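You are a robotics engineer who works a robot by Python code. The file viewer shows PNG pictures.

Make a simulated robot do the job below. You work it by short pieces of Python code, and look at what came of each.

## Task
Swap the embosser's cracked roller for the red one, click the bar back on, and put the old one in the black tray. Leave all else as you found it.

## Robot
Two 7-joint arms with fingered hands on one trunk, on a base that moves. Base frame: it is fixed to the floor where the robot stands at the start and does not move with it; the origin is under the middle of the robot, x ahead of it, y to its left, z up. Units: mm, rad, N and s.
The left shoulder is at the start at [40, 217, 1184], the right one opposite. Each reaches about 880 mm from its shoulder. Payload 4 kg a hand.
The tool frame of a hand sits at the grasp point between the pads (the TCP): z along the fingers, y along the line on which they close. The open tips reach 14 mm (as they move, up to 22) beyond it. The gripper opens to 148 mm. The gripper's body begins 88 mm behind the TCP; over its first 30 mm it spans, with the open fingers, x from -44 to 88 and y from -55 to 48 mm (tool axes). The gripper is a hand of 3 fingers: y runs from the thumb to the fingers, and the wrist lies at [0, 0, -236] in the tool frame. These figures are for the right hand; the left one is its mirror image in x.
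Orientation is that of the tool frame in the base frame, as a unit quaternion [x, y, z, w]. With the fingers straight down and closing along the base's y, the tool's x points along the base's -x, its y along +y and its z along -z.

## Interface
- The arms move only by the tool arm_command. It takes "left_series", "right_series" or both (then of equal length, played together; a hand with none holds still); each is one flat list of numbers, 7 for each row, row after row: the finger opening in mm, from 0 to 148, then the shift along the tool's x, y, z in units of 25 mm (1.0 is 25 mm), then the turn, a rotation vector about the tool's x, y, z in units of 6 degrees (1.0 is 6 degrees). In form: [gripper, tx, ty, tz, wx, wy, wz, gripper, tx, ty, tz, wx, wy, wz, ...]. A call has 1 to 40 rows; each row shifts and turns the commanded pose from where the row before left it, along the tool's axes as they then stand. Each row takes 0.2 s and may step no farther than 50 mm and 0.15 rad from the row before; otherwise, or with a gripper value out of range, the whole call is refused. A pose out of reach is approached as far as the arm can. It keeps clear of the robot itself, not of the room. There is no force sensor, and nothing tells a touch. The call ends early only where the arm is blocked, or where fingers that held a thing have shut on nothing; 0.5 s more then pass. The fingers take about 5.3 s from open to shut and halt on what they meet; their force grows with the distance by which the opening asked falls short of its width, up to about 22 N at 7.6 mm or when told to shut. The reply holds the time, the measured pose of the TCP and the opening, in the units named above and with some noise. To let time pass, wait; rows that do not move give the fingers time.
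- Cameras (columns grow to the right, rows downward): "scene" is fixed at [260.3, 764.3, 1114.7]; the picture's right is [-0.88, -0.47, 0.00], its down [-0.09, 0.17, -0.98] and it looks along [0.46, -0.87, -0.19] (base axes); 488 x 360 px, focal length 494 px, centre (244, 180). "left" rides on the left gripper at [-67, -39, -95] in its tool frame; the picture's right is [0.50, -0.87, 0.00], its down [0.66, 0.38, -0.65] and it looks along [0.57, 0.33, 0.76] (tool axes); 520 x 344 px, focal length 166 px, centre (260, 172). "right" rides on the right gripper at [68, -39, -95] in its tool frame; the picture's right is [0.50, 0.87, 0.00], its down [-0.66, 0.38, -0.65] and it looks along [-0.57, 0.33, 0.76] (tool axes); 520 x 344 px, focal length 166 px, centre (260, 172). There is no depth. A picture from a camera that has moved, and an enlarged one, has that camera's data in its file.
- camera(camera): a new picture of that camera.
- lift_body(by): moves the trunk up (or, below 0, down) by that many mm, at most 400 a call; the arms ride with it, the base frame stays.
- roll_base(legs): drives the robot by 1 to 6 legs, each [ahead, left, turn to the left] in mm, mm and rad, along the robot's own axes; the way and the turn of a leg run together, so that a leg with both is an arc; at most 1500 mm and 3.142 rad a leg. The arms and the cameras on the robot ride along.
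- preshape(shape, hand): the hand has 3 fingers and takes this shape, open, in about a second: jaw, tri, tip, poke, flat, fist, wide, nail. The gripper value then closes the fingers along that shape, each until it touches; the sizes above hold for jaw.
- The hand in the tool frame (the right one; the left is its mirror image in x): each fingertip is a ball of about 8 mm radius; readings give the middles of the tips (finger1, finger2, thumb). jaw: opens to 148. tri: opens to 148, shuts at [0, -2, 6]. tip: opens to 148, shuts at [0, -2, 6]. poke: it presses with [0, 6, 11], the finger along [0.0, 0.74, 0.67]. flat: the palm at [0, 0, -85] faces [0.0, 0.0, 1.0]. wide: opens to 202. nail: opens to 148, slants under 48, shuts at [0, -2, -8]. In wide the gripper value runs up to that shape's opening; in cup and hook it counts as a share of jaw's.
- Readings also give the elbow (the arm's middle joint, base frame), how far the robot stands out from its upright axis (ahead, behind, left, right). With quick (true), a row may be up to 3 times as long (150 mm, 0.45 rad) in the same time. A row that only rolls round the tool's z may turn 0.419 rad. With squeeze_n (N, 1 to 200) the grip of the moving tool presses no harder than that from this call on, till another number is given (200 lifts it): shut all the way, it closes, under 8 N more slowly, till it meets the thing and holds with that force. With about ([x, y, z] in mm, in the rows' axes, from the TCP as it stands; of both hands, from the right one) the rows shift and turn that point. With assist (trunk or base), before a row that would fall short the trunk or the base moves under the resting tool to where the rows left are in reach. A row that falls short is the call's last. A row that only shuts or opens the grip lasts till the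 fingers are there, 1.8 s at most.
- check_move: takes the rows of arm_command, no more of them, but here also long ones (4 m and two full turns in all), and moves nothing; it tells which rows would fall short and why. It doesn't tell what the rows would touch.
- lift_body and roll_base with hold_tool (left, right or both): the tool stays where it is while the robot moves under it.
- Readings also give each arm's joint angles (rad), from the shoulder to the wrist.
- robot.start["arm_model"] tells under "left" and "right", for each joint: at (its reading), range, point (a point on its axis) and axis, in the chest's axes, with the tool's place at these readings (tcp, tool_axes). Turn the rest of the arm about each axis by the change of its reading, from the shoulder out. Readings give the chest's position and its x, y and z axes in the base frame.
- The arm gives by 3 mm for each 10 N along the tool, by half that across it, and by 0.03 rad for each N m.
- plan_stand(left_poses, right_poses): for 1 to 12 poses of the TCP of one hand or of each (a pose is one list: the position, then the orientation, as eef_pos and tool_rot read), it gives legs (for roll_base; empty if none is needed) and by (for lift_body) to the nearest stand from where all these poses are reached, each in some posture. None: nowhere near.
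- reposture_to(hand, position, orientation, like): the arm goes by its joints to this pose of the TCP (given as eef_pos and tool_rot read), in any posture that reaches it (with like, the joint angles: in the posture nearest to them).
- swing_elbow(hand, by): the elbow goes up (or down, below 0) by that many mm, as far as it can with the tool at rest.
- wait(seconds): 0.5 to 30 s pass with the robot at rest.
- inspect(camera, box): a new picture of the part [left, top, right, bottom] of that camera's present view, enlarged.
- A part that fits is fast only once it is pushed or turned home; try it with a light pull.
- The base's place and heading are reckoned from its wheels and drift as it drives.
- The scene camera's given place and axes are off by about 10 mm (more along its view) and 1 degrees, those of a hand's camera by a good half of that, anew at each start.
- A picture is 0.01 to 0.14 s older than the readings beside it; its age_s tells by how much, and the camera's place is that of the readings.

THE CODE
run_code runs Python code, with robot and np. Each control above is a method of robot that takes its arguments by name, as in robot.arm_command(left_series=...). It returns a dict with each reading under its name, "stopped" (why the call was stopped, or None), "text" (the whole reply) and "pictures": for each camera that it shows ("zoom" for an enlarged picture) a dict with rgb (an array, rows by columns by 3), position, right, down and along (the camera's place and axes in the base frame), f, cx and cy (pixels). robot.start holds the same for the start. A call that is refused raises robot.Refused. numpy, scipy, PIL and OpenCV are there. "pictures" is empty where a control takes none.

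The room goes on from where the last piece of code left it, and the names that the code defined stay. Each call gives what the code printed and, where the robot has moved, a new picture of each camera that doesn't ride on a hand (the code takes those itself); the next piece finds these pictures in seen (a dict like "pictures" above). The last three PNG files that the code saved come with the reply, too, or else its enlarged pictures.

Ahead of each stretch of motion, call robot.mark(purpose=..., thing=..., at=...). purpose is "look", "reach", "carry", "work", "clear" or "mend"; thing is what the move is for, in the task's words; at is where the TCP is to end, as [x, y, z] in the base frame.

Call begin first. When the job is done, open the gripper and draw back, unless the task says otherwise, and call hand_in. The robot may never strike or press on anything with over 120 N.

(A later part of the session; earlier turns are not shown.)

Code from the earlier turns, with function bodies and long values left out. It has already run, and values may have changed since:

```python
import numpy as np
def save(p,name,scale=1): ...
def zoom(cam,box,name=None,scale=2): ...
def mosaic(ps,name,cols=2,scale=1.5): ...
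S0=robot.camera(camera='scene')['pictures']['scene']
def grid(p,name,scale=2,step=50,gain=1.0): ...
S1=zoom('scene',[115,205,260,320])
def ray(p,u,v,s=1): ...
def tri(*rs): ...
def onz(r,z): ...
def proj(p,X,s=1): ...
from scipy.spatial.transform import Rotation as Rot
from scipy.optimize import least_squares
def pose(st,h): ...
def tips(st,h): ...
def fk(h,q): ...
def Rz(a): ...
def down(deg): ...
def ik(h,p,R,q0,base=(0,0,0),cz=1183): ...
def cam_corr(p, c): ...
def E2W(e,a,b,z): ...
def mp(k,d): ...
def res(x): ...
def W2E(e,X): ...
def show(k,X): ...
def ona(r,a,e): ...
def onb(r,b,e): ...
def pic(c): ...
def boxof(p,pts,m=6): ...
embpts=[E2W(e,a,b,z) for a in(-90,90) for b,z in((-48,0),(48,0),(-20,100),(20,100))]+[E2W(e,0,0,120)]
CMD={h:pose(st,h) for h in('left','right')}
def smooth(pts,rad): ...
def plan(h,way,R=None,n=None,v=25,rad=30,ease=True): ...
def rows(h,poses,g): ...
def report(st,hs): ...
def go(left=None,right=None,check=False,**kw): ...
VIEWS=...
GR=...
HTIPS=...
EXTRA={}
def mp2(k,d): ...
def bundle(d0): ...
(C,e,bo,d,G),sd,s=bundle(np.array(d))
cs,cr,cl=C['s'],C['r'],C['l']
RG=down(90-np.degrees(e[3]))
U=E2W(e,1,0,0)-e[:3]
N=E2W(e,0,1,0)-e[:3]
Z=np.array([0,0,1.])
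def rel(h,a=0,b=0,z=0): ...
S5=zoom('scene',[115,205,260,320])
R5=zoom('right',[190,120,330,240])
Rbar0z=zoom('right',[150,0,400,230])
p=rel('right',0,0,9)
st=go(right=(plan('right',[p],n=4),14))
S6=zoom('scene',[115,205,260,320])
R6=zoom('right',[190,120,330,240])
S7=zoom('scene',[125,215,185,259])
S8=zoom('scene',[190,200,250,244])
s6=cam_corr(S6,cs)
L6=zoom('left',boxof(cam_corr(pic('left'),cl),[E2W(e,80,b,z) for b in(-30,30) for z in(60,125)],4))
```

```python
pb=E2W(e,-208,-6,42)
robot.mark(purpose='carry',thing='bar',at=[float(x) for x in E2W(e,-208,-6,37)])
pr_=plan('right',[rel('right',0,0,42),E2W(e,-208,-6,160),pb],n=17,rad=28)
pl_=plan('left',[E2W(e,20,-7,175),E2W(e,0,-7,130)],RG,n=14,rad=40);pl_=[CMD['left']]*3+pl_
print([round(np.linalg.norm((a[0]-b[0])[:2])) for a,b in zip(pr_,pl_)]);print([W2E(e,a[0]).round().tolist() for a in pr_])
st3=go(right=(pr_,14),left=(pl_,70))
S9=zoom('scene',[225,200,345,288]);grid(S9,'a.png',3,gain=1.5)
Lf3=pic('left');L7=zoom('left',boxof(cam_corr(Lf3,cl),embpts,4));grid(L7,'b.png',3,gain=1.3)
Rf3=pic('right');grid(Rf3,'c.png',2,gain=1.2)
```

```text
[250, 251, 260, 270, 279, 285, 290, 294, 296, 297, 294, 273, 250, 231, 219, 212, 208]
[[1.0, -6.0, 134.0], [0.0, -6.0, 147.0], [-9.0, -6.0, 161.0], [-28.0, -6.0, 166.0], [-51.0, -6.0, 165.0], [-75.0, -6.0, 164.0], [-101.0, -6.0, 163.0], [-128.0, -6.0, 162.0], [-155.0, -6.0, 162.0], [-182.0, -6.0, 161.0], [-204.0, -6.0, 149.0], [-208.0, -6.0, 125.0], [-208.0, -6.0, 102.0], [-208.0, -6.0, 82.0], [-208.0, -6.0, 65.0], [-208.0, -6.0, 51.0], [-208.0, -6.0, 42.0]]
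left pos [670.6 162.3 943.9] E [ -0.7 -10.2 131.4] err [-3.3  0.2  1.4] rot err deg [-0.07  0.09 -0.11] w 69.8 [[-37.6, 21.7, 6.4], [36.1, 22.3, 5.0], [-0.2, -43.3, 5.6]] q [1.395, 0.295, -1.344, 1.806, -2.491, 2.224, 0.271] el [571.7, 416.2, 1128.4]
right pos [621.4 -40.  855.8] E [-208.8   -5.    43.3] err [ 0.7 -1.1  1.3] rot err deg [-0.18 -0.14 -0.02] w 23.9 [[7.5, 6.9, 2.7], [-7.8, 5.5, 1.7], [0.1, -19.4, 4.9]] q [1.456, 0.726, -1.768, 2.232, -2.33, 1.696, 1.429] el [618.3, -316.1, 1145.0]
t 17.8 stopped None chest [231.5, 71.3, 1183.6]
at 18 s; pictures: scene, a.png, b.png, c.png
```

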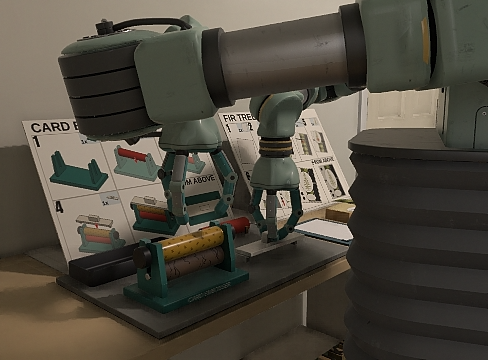

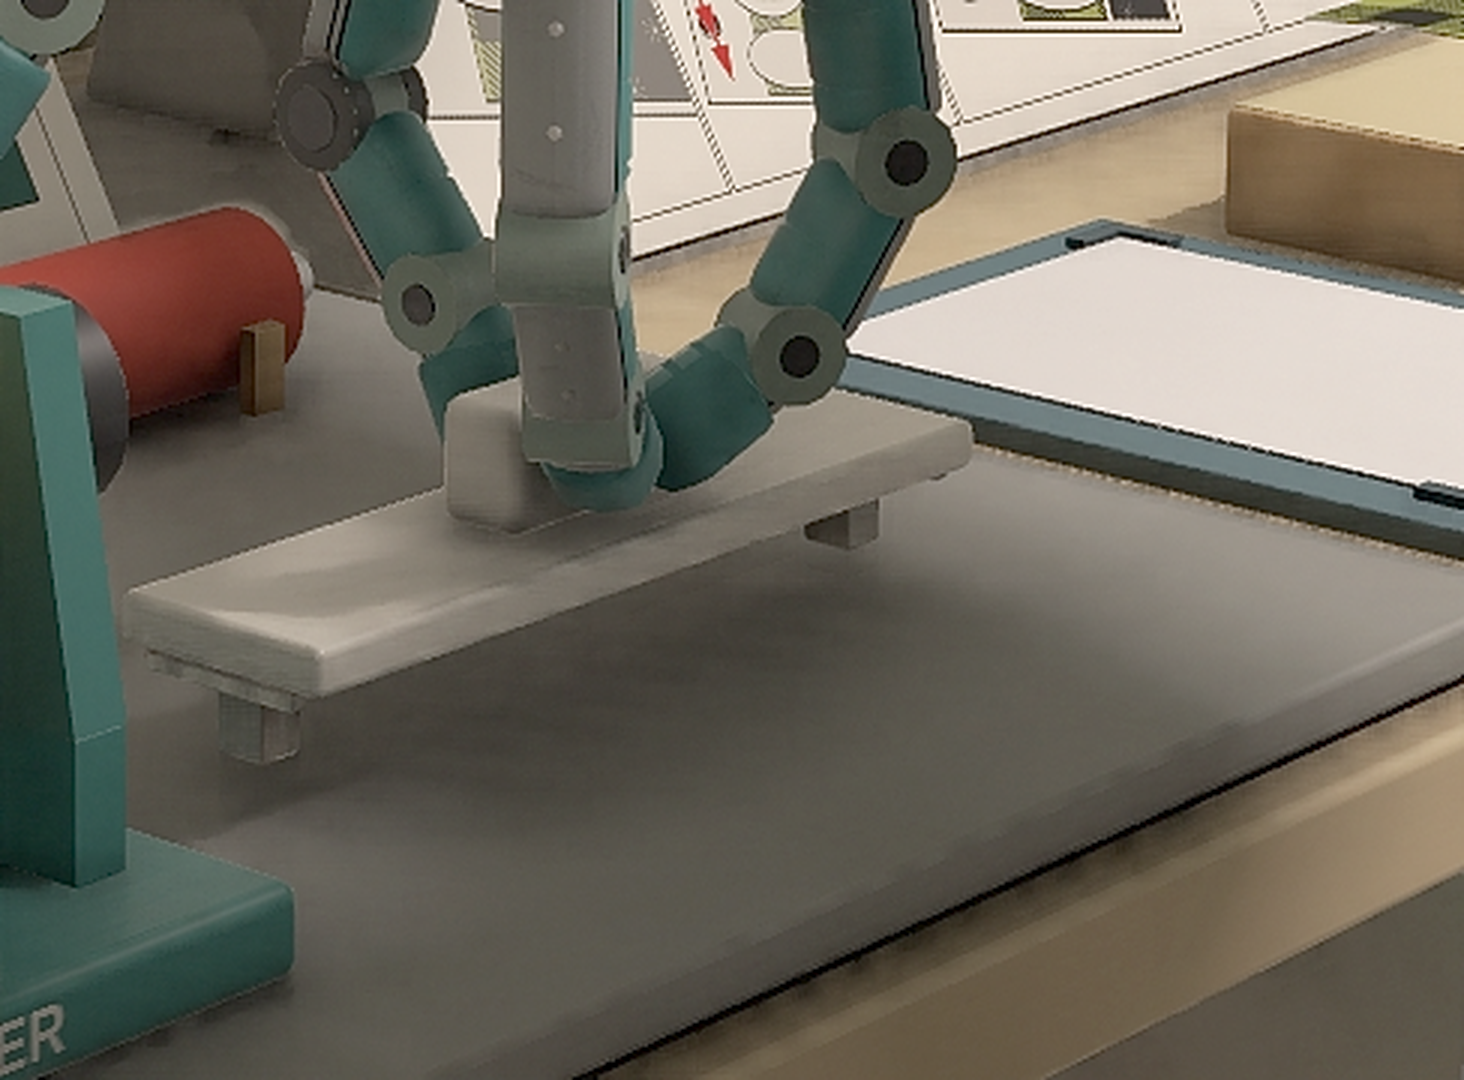

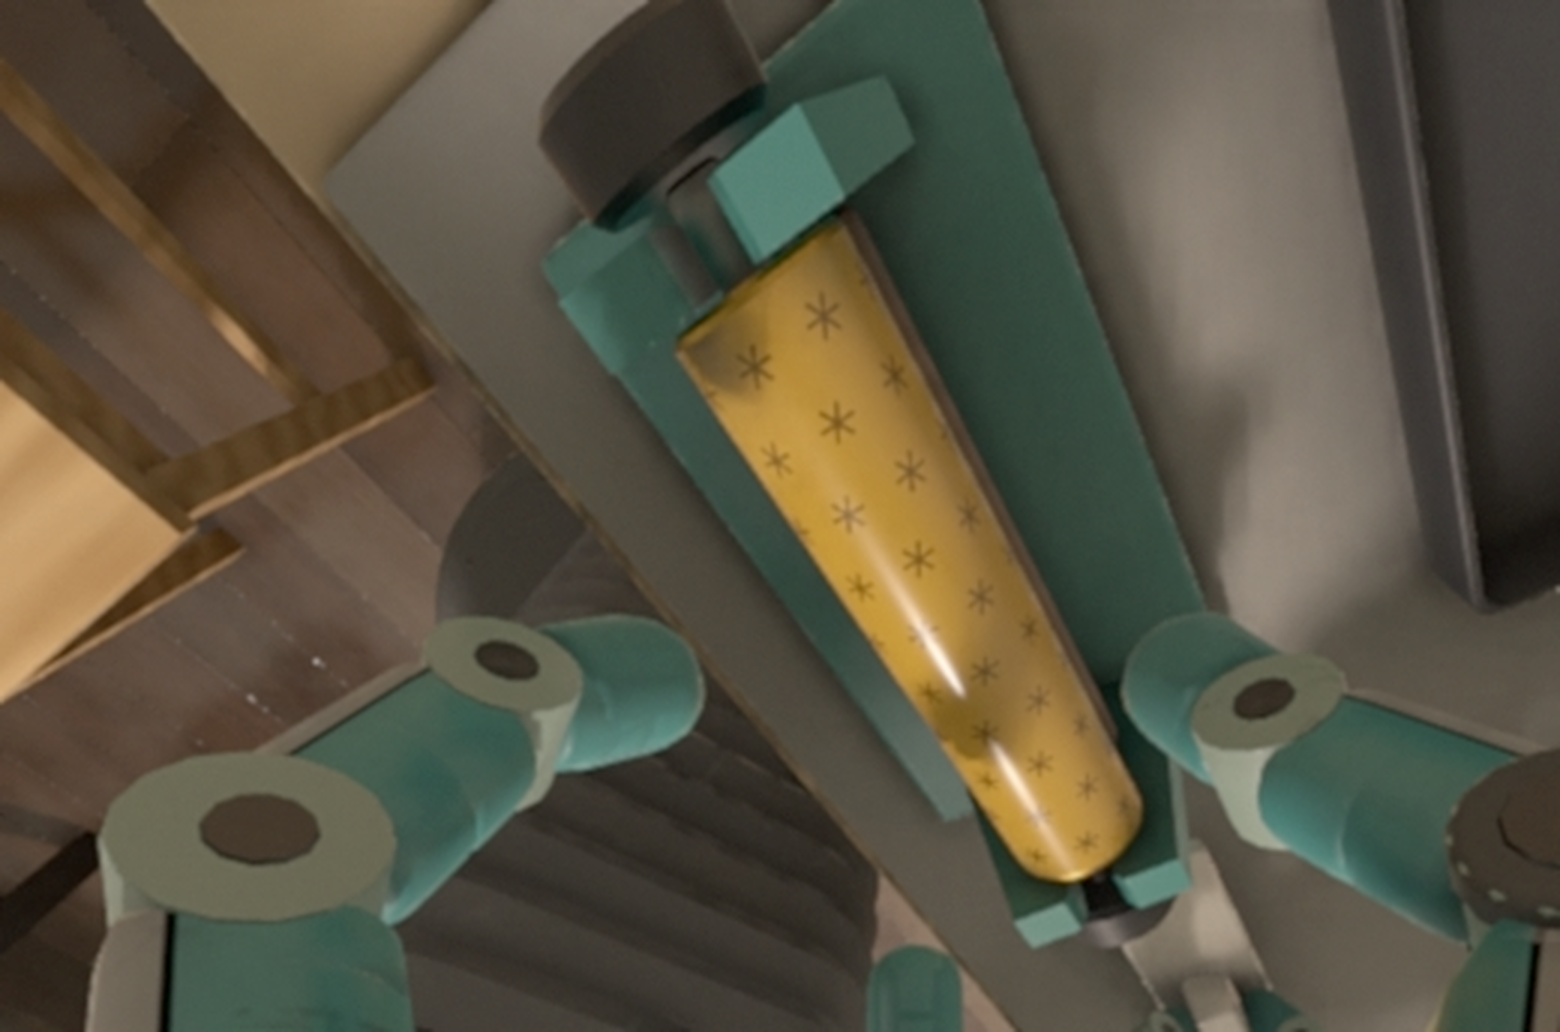

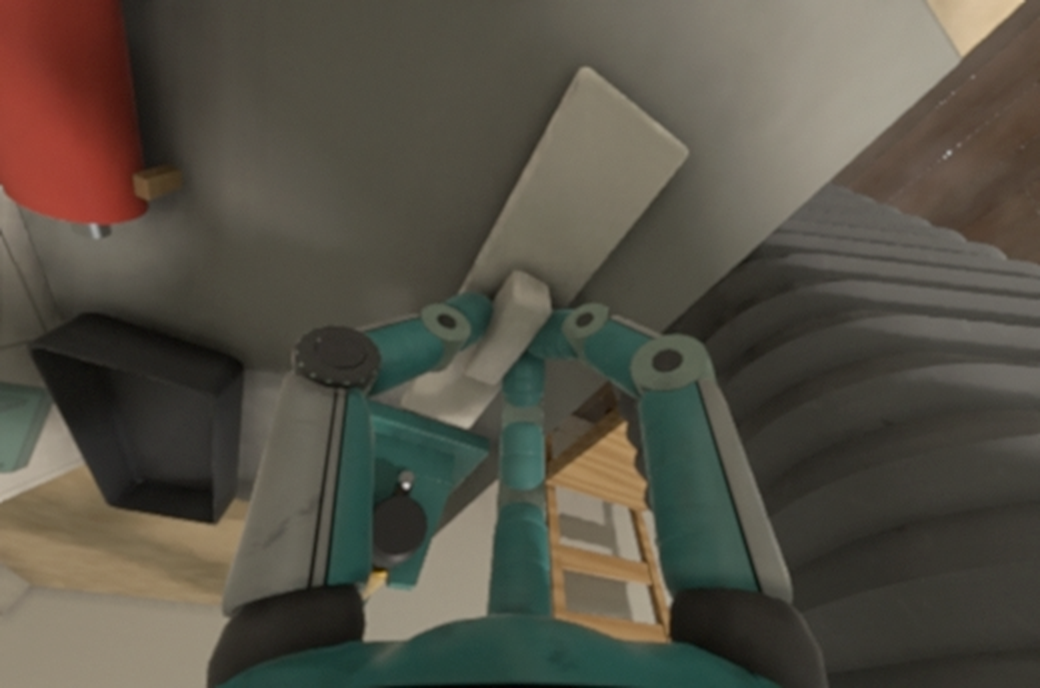

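```python
BARP=dict(barFL=(80,-19.4,0),barBL=(80,19.4,0),barFR=(-80,-19.4,0),barBR=(-80,19.4,0),hFL=(21,-6.7,19.6),hBL=(21,6.7,19.6),hFR=(-21,-6.7,19.6),hBR=(-21,6.7,19.6))
def fitbody(model,views,x0):
    def Wp(x,P_): 
        v=Rot.from_rotvec(x[3:]).apply(P_)+x[:3];return E2W(e,*v)
    def f(x):
        o=[]
        for p,s,ob,sg in views:
            for k,v in ob.items(): o+=list((proj(p,Wp(x,model[k]),s)-v)/sg)
        return o
    s=least_squares(f,np.r_[x0,0,0,0],x_scale='jac')
    R=Rot.from_rotvec(s.x[3:]).as_matrix()
    print('centre',s.x[:3].round(1),'dz/db deg %.1f  dz/da %.1f  db/da %.1f'%tuple(np.degrees([R[2,1],R[2,0],R[1,0]])),'res',np.round(s.fun,1))
    return s.x
s9=cam_corr(S9,cs)
x=fitbody(BARP,[(s9,3,dict(barFL=(321,652),barBL=(126,592),barFR=(974,425),hBL=(445,400)),4),(cam_corr(Rf3,cr),2,dict(barBR=(584,65),barFR=(690,152),barFL=(470,429)),1.5)],[-208,0,27])
show('tL',ona(ray(s9,263,766,3),x[0]+75,e));show('tR',ona(ray(s9,849,550,3),x[0]-67,e))
for k,a in dict(FL=(321,652),BL=(126,592)).items(): show(k,ona(ray(s9,*a,3),x[0]+80,e))
show('matFR',tri(ray(cam_corr(S0,cs),1053,745,3),ray(cam_corr(Rf3,cr),961,57,2))[0])
```

```text
centre [-208.3    2.3   27.2] dz/db deg 0.3  dz/da 0.6  db/da -0.6 res [-0.3 -0.3 -1.2  0.3 -2.3 -0.1  0.2  0.3  1.5  1.   0.3 -1.6  0.9  0.5]
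tL [643.3  32.3 818.3] [-133.3   -2.7    5.8]
tR [ 605.9 -104.7  817.7] [-275.3   -3.1    5.2]
FL [629.4  41.2 840.5] [-128.3  -18.5   28. ]
BL [666.5  31.2 841. ] [-128.3   20.    28.5]
matFR [ 506.3 -158.3  809.9] [-353.1  -85.3   -2.6]
at 18 s; pictures: none, as the robot has not moved
```

```python
for sa,ka in((1,'L'),(-1,'R')):
  for sb,kb in((-1,'F'),(1,'B')):
    for ia,ki in((9,'i'),(10,'o')):
        EXTRA['ut'+ka+kb+ki]=lambda d,sa=sa,sb=sb,ia=ia:(sa*d[ia],sb*d[11],d[12])
        EXTRA['uk'+ka+kb+ki]=lambda d,sa=sa,sb=sb,ia=ia:(sa*d[ia],sb*d[13],d[14])
        EXTRA['ub'+ka+kb+ki]=lambda d,sa=sa,sb=sb,ia=ia:(sa*d[ia],sb*d[13],d[2])
GR['l3']=(st3,'left',1)
VIEWS+=[('l',L7,3,1,'l3',dict(utLBo=(802,103),utLBi=(845,196),utRBi=(1177,858),utRBo=(1192,888),utRFi=(1015,919),utRFo=(1033,948),utLFo=(558,300),utLFi=(612,375),baseFL=(541,260),baseFR=(943,822),ukLBo=(887,77),ukLBi=(915,140)),2.5),
('s',S7,2,1,None,dict(utLFo=(508,497),utLFi=(601,469),utLBo=(238,404)),3),('s',S8,2,1,None,dict(utRFi=(596,420),utRFo=(665,399)),3),
('s',S1,3,1,None,dict(ukLFo=(490,752),ukLFi=(542,737),ukRFi=(1142,522),ukRFo=(1182,510),ubLFo=(494,878),ubLFi=(543,863),ubRFi=(1143,633),ubRFo=(1181,621),ubLBo=(266,778)),2)]
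HTIPS+=[('l',L7,3,'l3',0,(637,685),7),('l',L7,3,'l3',2,(1190,680),7)]
(C,e3,bo,d3,G),sd,s=bundle(np.r_[d[:9],67,75,19,91,30,28])
print(C,e3,bo,d3,G,sep='\n');print(s.cost,len(s.fun));print(s.fun.round(1))
def cylfit(views,x0,fixr=None):
    # silhouette points of a cylinder; x: b0,z0 (at a=a0), db/da, dz/da, r
    a0=x0[0]
    def f(x):
        c=E2W(e,a0,x[0],x[1]);ax=U+x[2]*N+x[3]*Z;ax/=np.linalg.norm(ax);o=[]
        for p,s,pts in views:
            for uv in pts:
                oo,dd=ray(p,*uv,s);n=np.cross(dd,ax);o.append(abs((oo-c)@n)/np.linalg.norm(n)-x[4])
        if fixr:o.append(10*(x[4]-fixr))
        return o
    s=least_squares(f,[x0[1],x0[2],0,0,15]);print('cyl b,z',s.x[:2].round(1),'db/da,dz/da deg',np.degrees(s.x[2:4]).round(2),'r',s.x[4].round(2),np.round(s.fun,2));return s.x
e_old=e.copy();e=e3;d=d3;cs,cr,cl=C['s'],C['r'],C['l'];U=E2W(e,1,0,0)-e[:3];N=E2W(e,0,1,0)-e[:3]
cylfit([(cam_corr(L7,cl),3,[(700,382),(1000,845),(860,255),(1130,775)]),(cam_corr(S6,cs),2,[(400,220),(640,141),(400,339),(650,262)])],[0,0,71])
```

```text
{'s': array([ -7.5  ,  -1.908, -17.31 ,   0.01 ,   0.012,   0.002]), 'r': array([-1.297, -4.361, -5.582,  0.001,  0.002,  0.002]), 'l': array([-0.469, -3.04 ,  2.06 , -0.004,  0.005,  0.002])}
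[680.525 160.131 812.255   0.268]
[ 3.301 -1.329  0.002]
[ 88.747  48.824  12.618  80.039  19.44   98.39   21.084   6.673 118.043
  66.255  76.207  19.959  90.883  29.62   33.321]
{'r0': array([-0.009, -0.021, -0.367, -0.   , -0.   ,  0.001]), 'l0': array([ 0.074, -0.008,  0.288, -0.   ,  0.   , -0.   ]), 'r1': array([ 0.03 ,  0.256,  0.243, -0.   ,  0.   , -0.001]), 'l1': array([-0.074,  0.073, -0.199, -0.   ,  0.   , -0.   ]), 'r2': array([-0.405, -0.162, -0.306,  0.001, -0.001,  0.001]), 'l2': array([-0.314, -0.941,  0.423, -0.001, -0.   , -0.   ]), 'l3': array([ 0.843,  0.568, -0.086,  0.001,  0.   ,  0.001])}
71.75208809605522 298
[-0.7 -1.  -0.2 -0.1  0.2 -0.2  0.5  0.5 -1.3 -1.5 -0.4 -1.  -0.5 -0.3
 -1.5  0.1 -0.4  0.4  0.3  1.1  0.   0.6  0.7 -1.2 -0.7 -0.6  0.6 -0.1
 -0.6 -0.2 -0.3 -1.6  0.5 -0.2  0.3  1.3  0.2 -0.8 -0.5 -1.3  0.8  0.6
 -0.2  1.  -0.4 -0.5  0.3 -0.2 -0.4  2.4  0.5  0.3  0.1  0.3  0.3  0.7
 -0.2 -0.3  0.4 -1.2 -1.2 -0.7 -0.   0.8 -0.6 -0.2  0.8 -1.4 -0.2  1.
  0.1  1.3 -0.4 -0.   0.6 -0.4  0.3 -0.3  0.8 -0.2 -1.1  0.3 -0.4  0.8
  0.4 -0.3 -1.5  0.4  0.2  0.6 -0.1 -0.4 -0.6 -0.   1.   0.9 -0.1  1.2
 -1.  -0.8 -0.3 -0.5  1.   0.3 -0.1 -0.6  1.8  0.3  0.4 -0.4 -1.  -0.4
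  0.1  0.5 -0.5  0.7 -0.5  0.1  0.6 -0.5  0.4  0.7 -0.1 -0.2 -0.2  1.3
 -0.4 -0.6  1.1  0.3  0.5 -1.  -0.5  1.   0.7 -0.4 -1.2 -1.4 -0.6  0.3
  0.6 -0.5 -0.2  0.4  0.4 -0.   0.3 -0.3  0.3  0.2  0.2  1.2 -0.  -0.5
 -0.2  0.2 -0.5 -0.8  0.2  2.1  1.3 -0.2 -0.4  1.1  0.2 -0.4 -0.1  0.7
  0.7 -1.1 -0.6  1.3  0.   0.9  0.9 -1.9  0.4  0.9  0.2 -0.1  0.4 -0.9
  0.  -0.  -0.7  0.4  0.7 -0.9 -0.6 -0.9  0.4  0.7 -2.1 -0.4 -2.4 -0.4
  0.8  1.  -0.7  1.1 -0.7 -0.4  2.8 -2.  -0.6 -1.1  1.5 -0.6  2.5 -2.
 -1.9 -0.2  0.1 -0.4  0.6  2.6 -1.  -0.5 -1.   0.2 -1.1 -0.3 -1.2  0.6
  0.8  0.1 -0.3 -1.1 -0.8  0.1  0.2  0.2 -0.1 -0.8  0.3 -0.5  0.6  0.2
  0.8 -0.3  0.3 -0.  -0.  -0.6 -0.  -0.1  0.3  0.1 -0.   0.5 -0.2  0.2
 -0.   0.   0.4  0.4 -0.   0.2 -0.6 -0.1  0.1 -0.3 -0.1  0.1 -0.1 -0.7
 -0.3 -0.5  0.3 -0.3  0.3 -0.5 -1.6  0.7 -0.3 -0.2 -0.2  1.4  0.9 -0.1
  0.3  0.1  0.4  0.   0.   0.   0.   0.   0.   0.   0.   0.  -0.   0.1
  0.  -0.  -0.   0.3]
cyl b,z [-0.9 69.8] db/da,dz/da deg [ 0.18 -1.  ] r 15.66 [ 0.34  1.74  0.3   1.78 -2.05 -0.25 -1.75 -0.11]
at 18 s; pictures: none, as the robot has not moved
```

```python
RG0=RG;RG=down(90-np.degrees(e[3]))
pyel=E2W(e,1.2,-5.6,73.3)
robot.mark(purpose='carry',thing='bar',at=[float(x) for x in rel('right',0,0,-6.5)])
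st4=go(right=(plan('right',[rel('right',0,0,-6.5)],n=5),14),left=(plan('left',[pyel],RG,n=5),70))
barRest=CMD['right']
S10=zoom('scene',[225,200,345,288]);grid(S10,'a.png',3,gain=1.5)
S11=zoom('scene',[115,205,260,320]);grid(S11,'b.png',2,gain=1.4)
Lf4=pic('left');Ly0=zoom('left',[110,0,350,240]);grid(Ly0,'c.png',3,gain=1.2)
```

```text
left pos [672.9 163.2 886.3] E [ 0.9 -8.2 74. ] err [-2.5  0.4  0.7] rot err deg [-0.07  0.09  0.13] w 69.8 [[-37.6, 21.7, 6.4], [36.1, 22.3, 5.0], [-0.2, -43.3, 5.6]] q [1.314, 0.302, -1.422, 1.778, -2.505, 2.08, 0.323] el [565.0, 422.1, 1098.0]
right pos [621.8 -39.  850.4] E [-207.6   -4.    38.1] err [ 1.1 -0.1  2.4] rot err deg [-0.18 -0.14 -0.02] w 23.9 [[7.5, 6.9, 2.7], [-8.1, 7.0, 1.7], [0.1, -19.4, 4.9]] q [1.442, 0.723, -1.773, 2.225, -2.342, 1.689, 1.433] el [614.4, -313.9, 1141.3]
t 19.4 stopped None chest [231.3, 71.2, 1183.4]
at 19 s; pictures: scene, a.png, b.png, c.png
```

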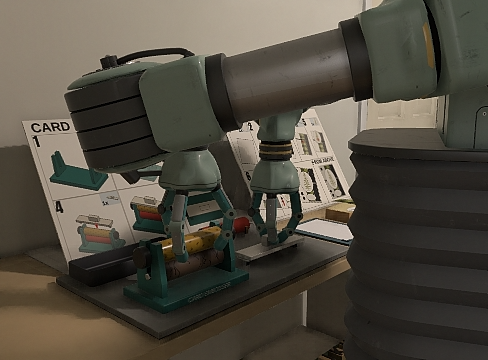

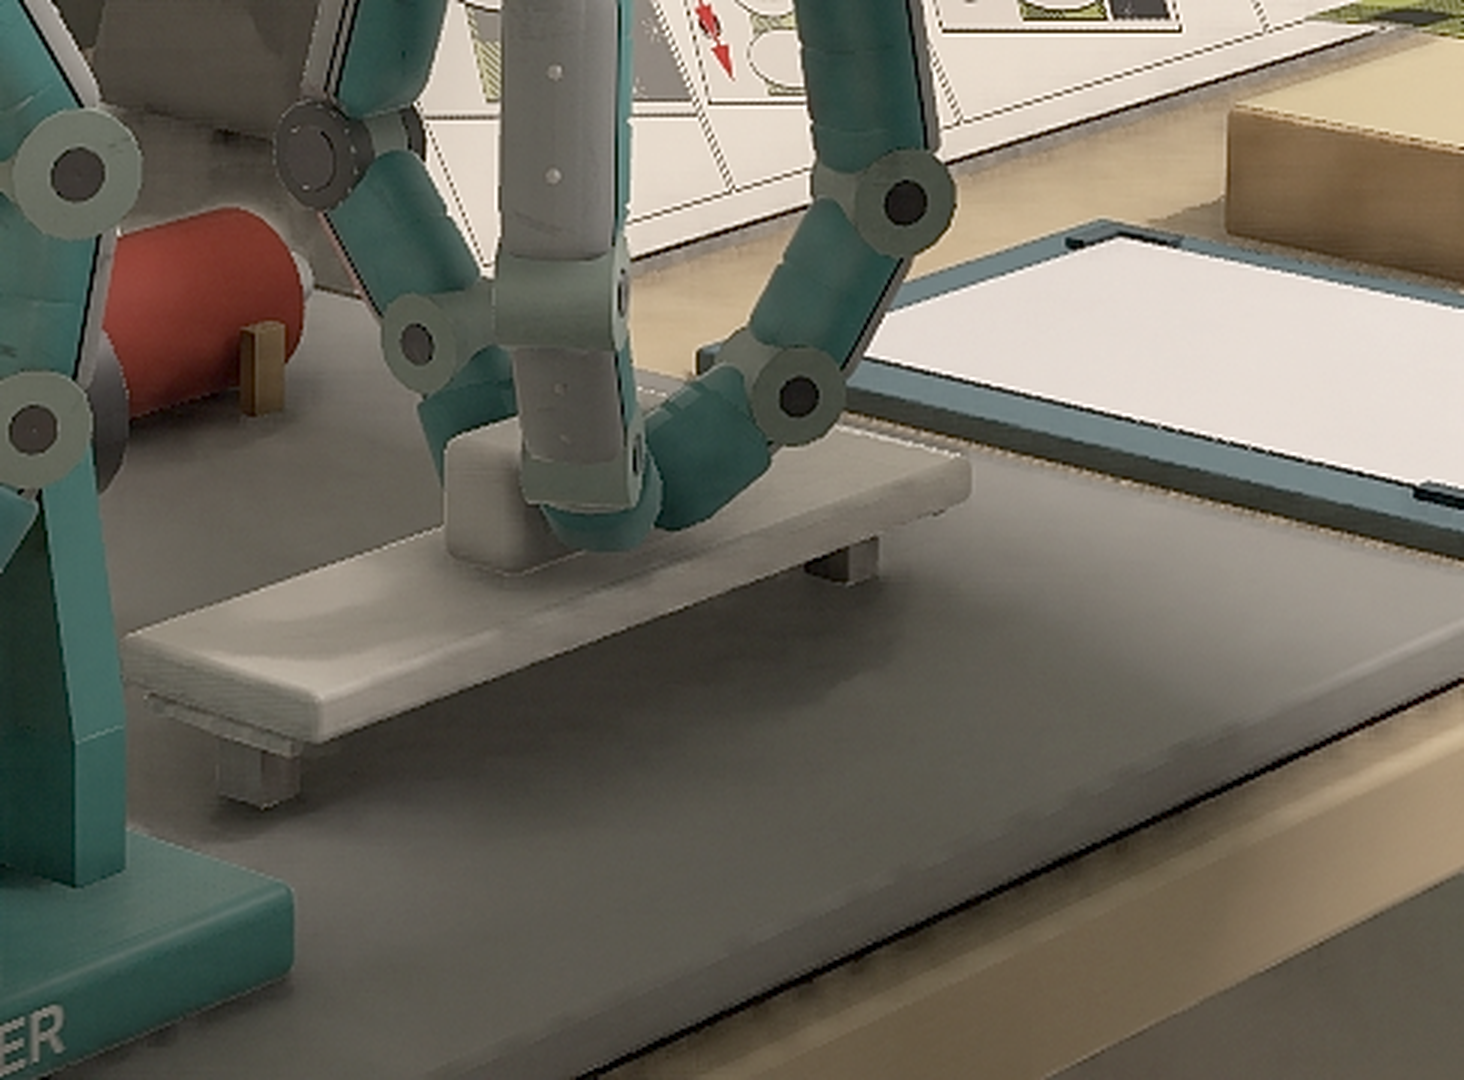

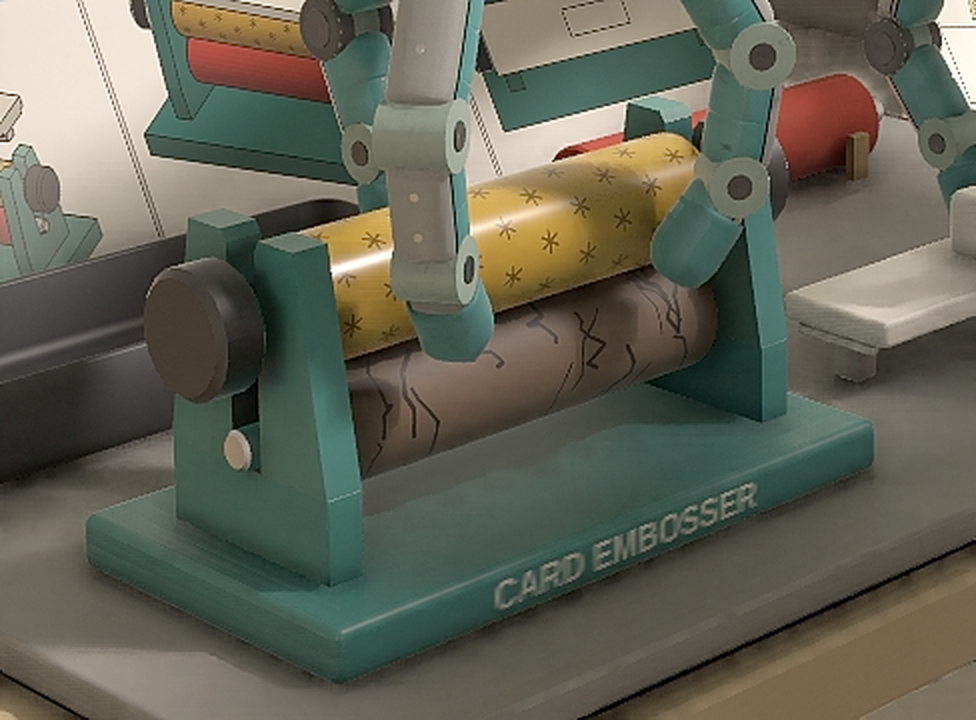

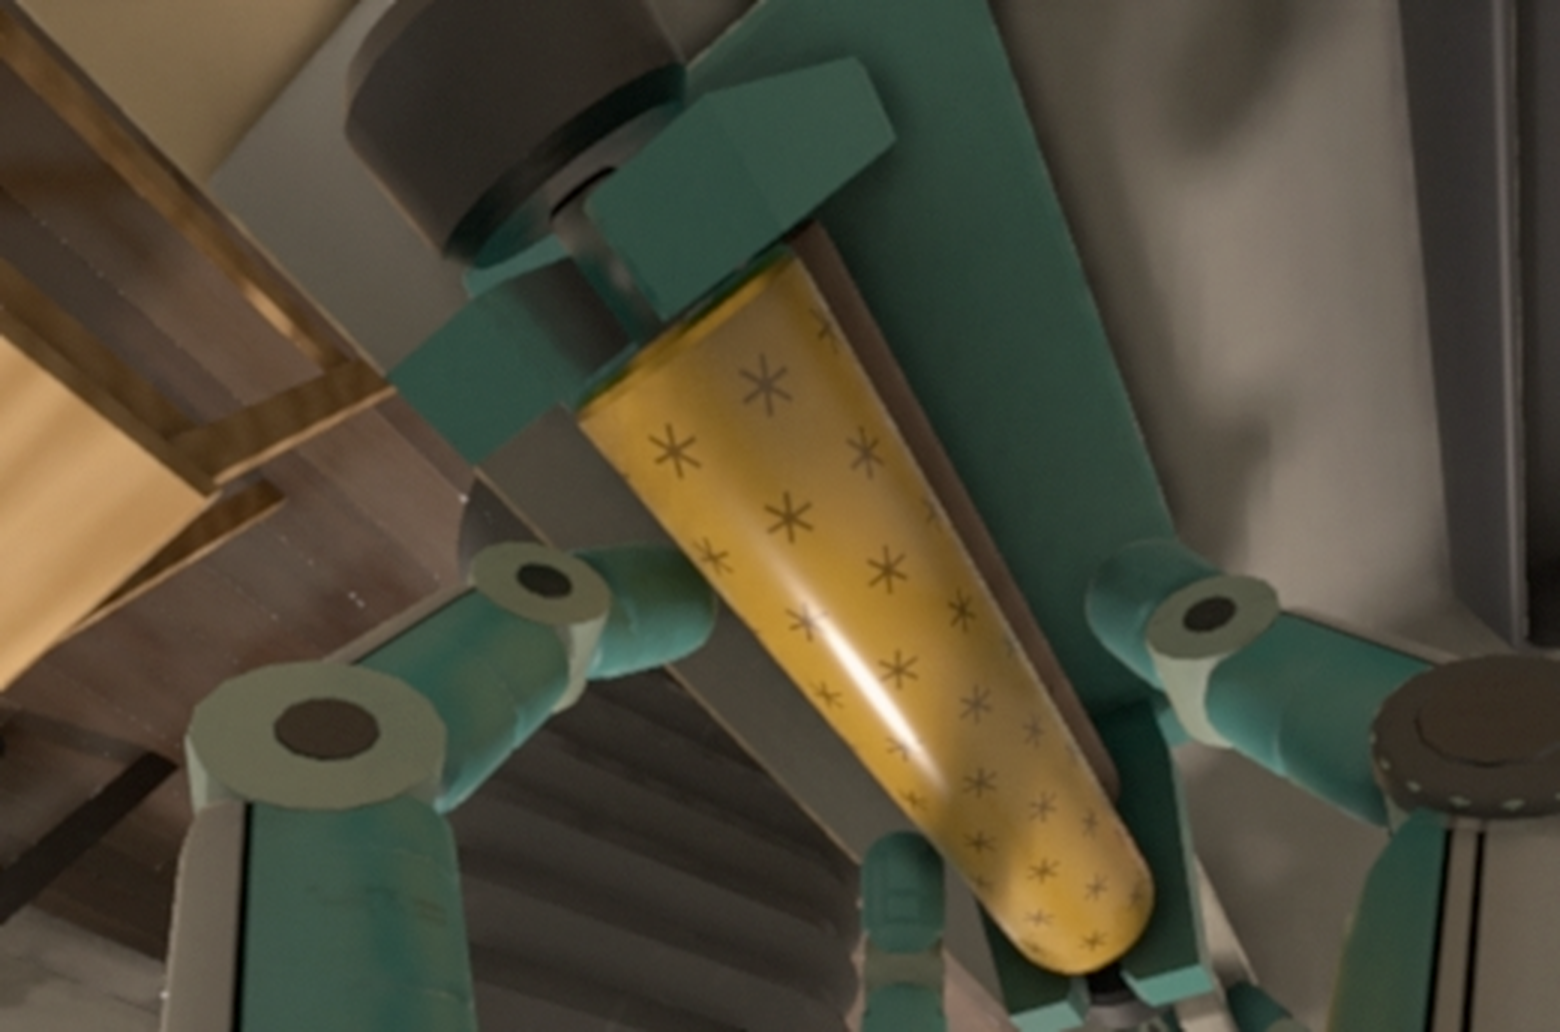

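```python
p=rel('right',0,0,-1.5);Rr=CMD['right'][1]
robot.mark(purpose='clear',thing='bar',at=[float(x) for x in p])
gs=[14,14,17,20,23,26,29,33,38,44]
st5=go(right=([(p,Rr)]*10,gs),left=([CMD['left']]*10,36),squeeze_n=11)
barRest=CMD['right']
S12=zoom('scene',[225,200,345,288]);grid(S12,'a.png',3,gain=1.5)
S13=zoom('scene',[115,205,260,320]);grid(S13,'b.png',2,gain=1.4)
Ly1=zoom('left',[110,0,350,240]);grid(Ly1,'c.png',3,gain=1.2)
Rbar1=pic('right');Rbar1z=zoom('right',[150,0,400,230])
```

```text
left pos [671.5 161.6 885.4] E [-1.  -9.1 73.1] err [-3.9 -1.2 -0.2] rot err deg [-0.05  0.25  0.13] w 40.5 [[-18.3, 12.4, 3.4], [17.6, 12.2, 3.9], [-0.1, -30.1, 5.6]] q [1.314, 0.304, -1.422, 1.778, -2.505, 2.082, 0.323] el [566.0, 418.0, 1097.2]
right pos [620.2 -38.3 847.8] E [-207.3   -5.7   35.5] err [-0.5  0.6  1.3] rot err deg [-0.18 -0.14 -0.02] w 45.0 [[25.8, 16.3, 5.7], [-26.9, 15.1, 5.9], [0.4, -30.9, 5.2]] q [1.436, 0.723, -1.775, 2.222, -2.347, 1.686, 1.435] el [614.9, -313.5, 1139.9]
t 22.5 stopped None chest [231.0, 69.9, 1183.9]
at 23 s; pictures: scene, a.png, b.png, c.png
```

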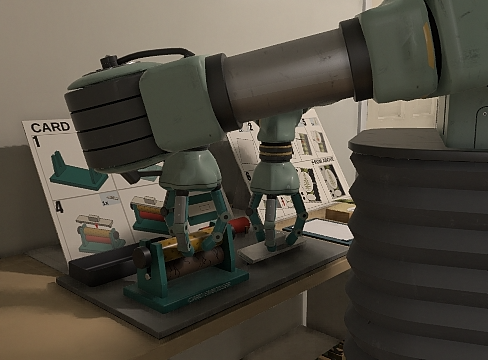

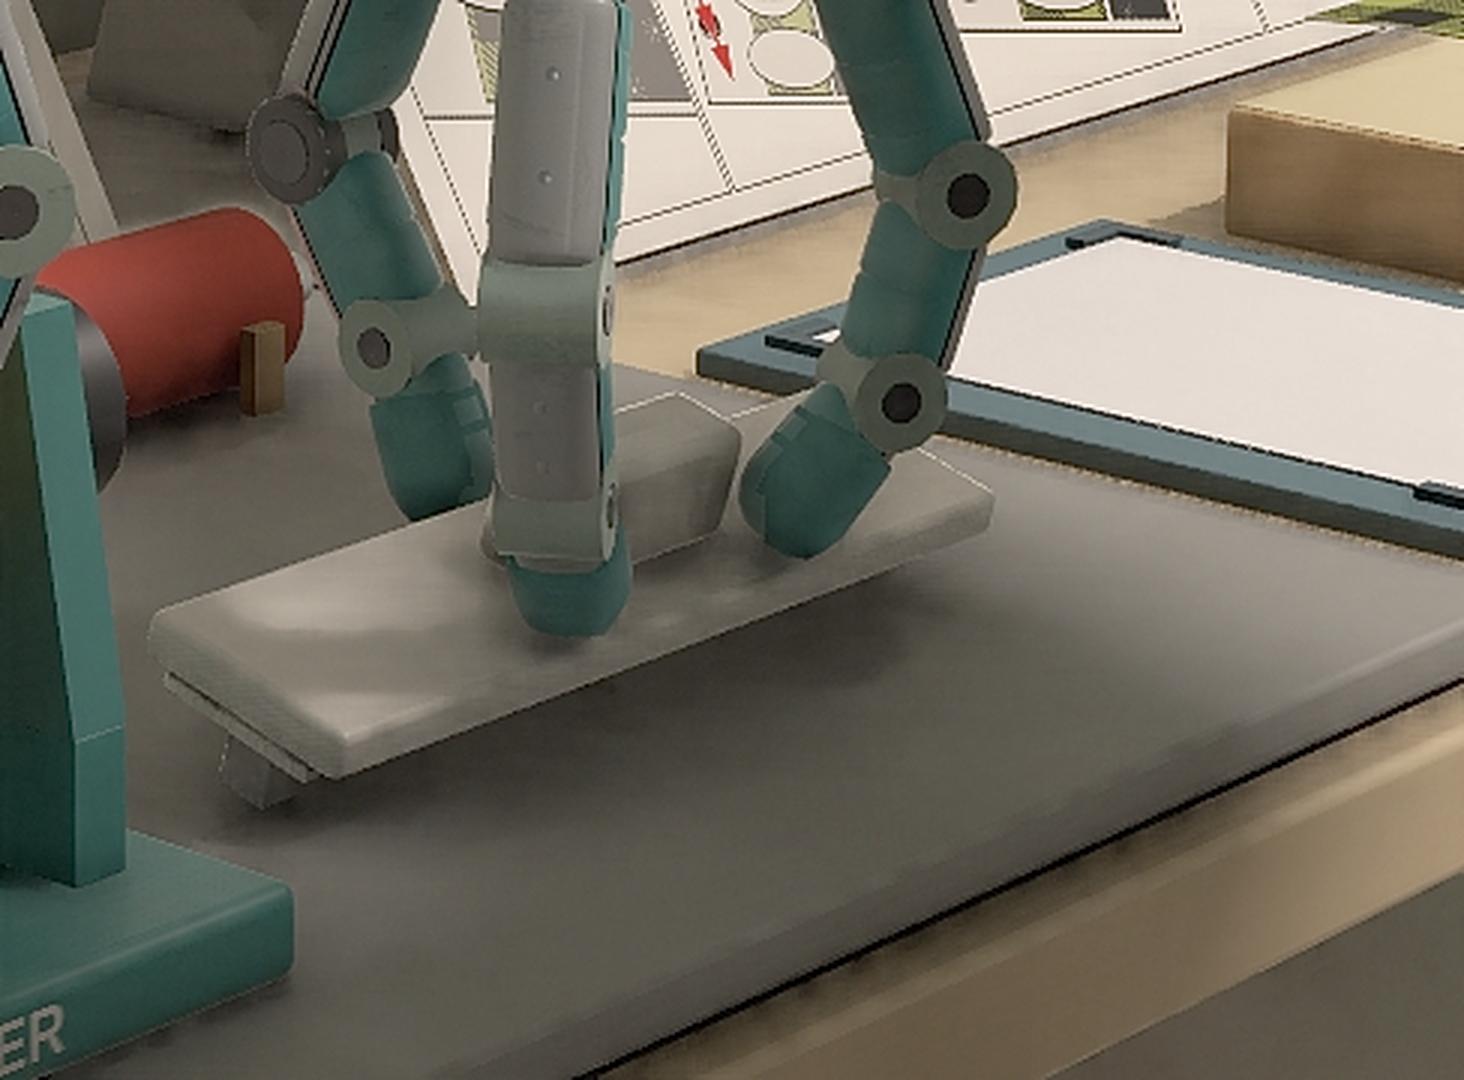

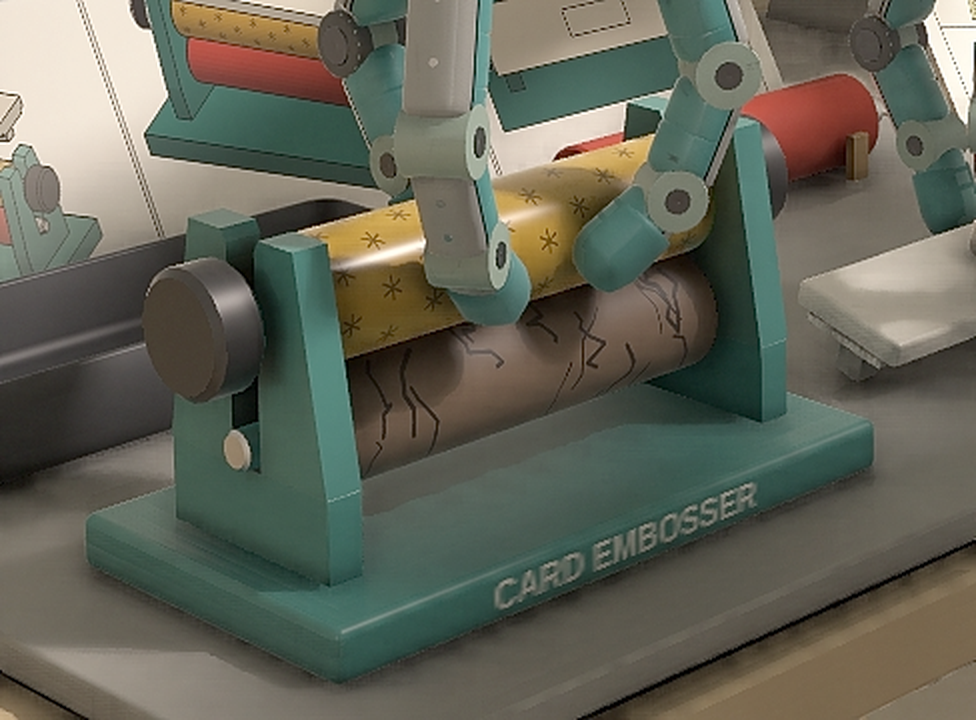

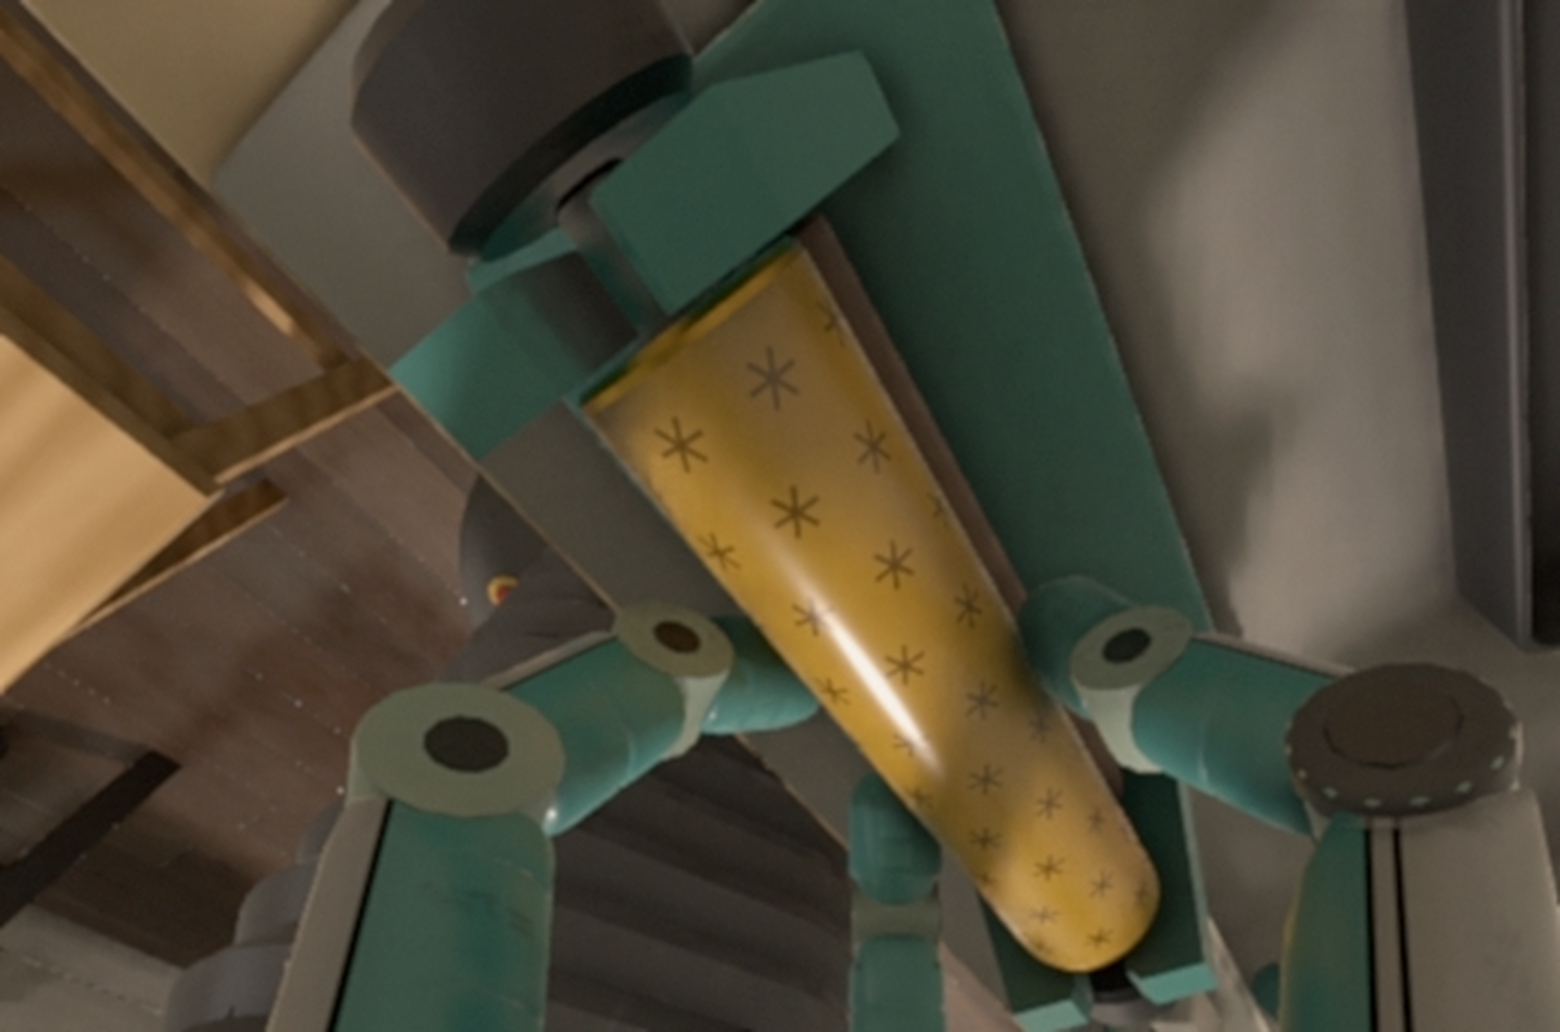

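```python
grid(Rbar1z,'a.png',3,gain=1.2);grid(Rbar0z,'b.png',3,gain=1.2)
s12=cam_corr(S12,cs)
for k,a in dict(FL=(345,737),BL=(157,611),tF=(262,810),tB=(219,778)).items(): show(k,ona(ray(s12,*a,3),-208.3+(80 if k[0]!='t' else 75),e))
for k,a in dict(FL=(320,699),BL=(125,637),tF=(264,810)).items(): show(k,ona(ray(cam_corr(S10,cs),*a,3),-208.3+(80 if k[0]!='t' else 75),e))
for t in tips(st5,'right'): show('tip',t)
```

```text
FL [624.3  42.5 828.8] [-128.3  -23.2   16.5]
BL [660.   32.7 839.3] [-128.3   13.8   27.1]
tF [642.9  32.2 811.4] [-133.3   -2.5   -0.9]
tB [651.1  30.  814.2] [-133.3    6.1    1.9]
FL [628.9  41.2 833.4] [-128.3  -18.3   21.1]
BL [666.3  31.  833.9] [-128.3   20.4   21.6]
tF [642.5  32.3 811.5] [-133.3   -2.9   -0.8]
tip [597.8 -59.  842.1] [-233.2  -21.9   29.9]
tip [612.7  -8.4 841.8] [-180.5  -20.9   29.5]
tip [649.9 -46.8 842.7] [-207.6   25.2   30.4]
at 23 s; pictures: a.png, b.png
```

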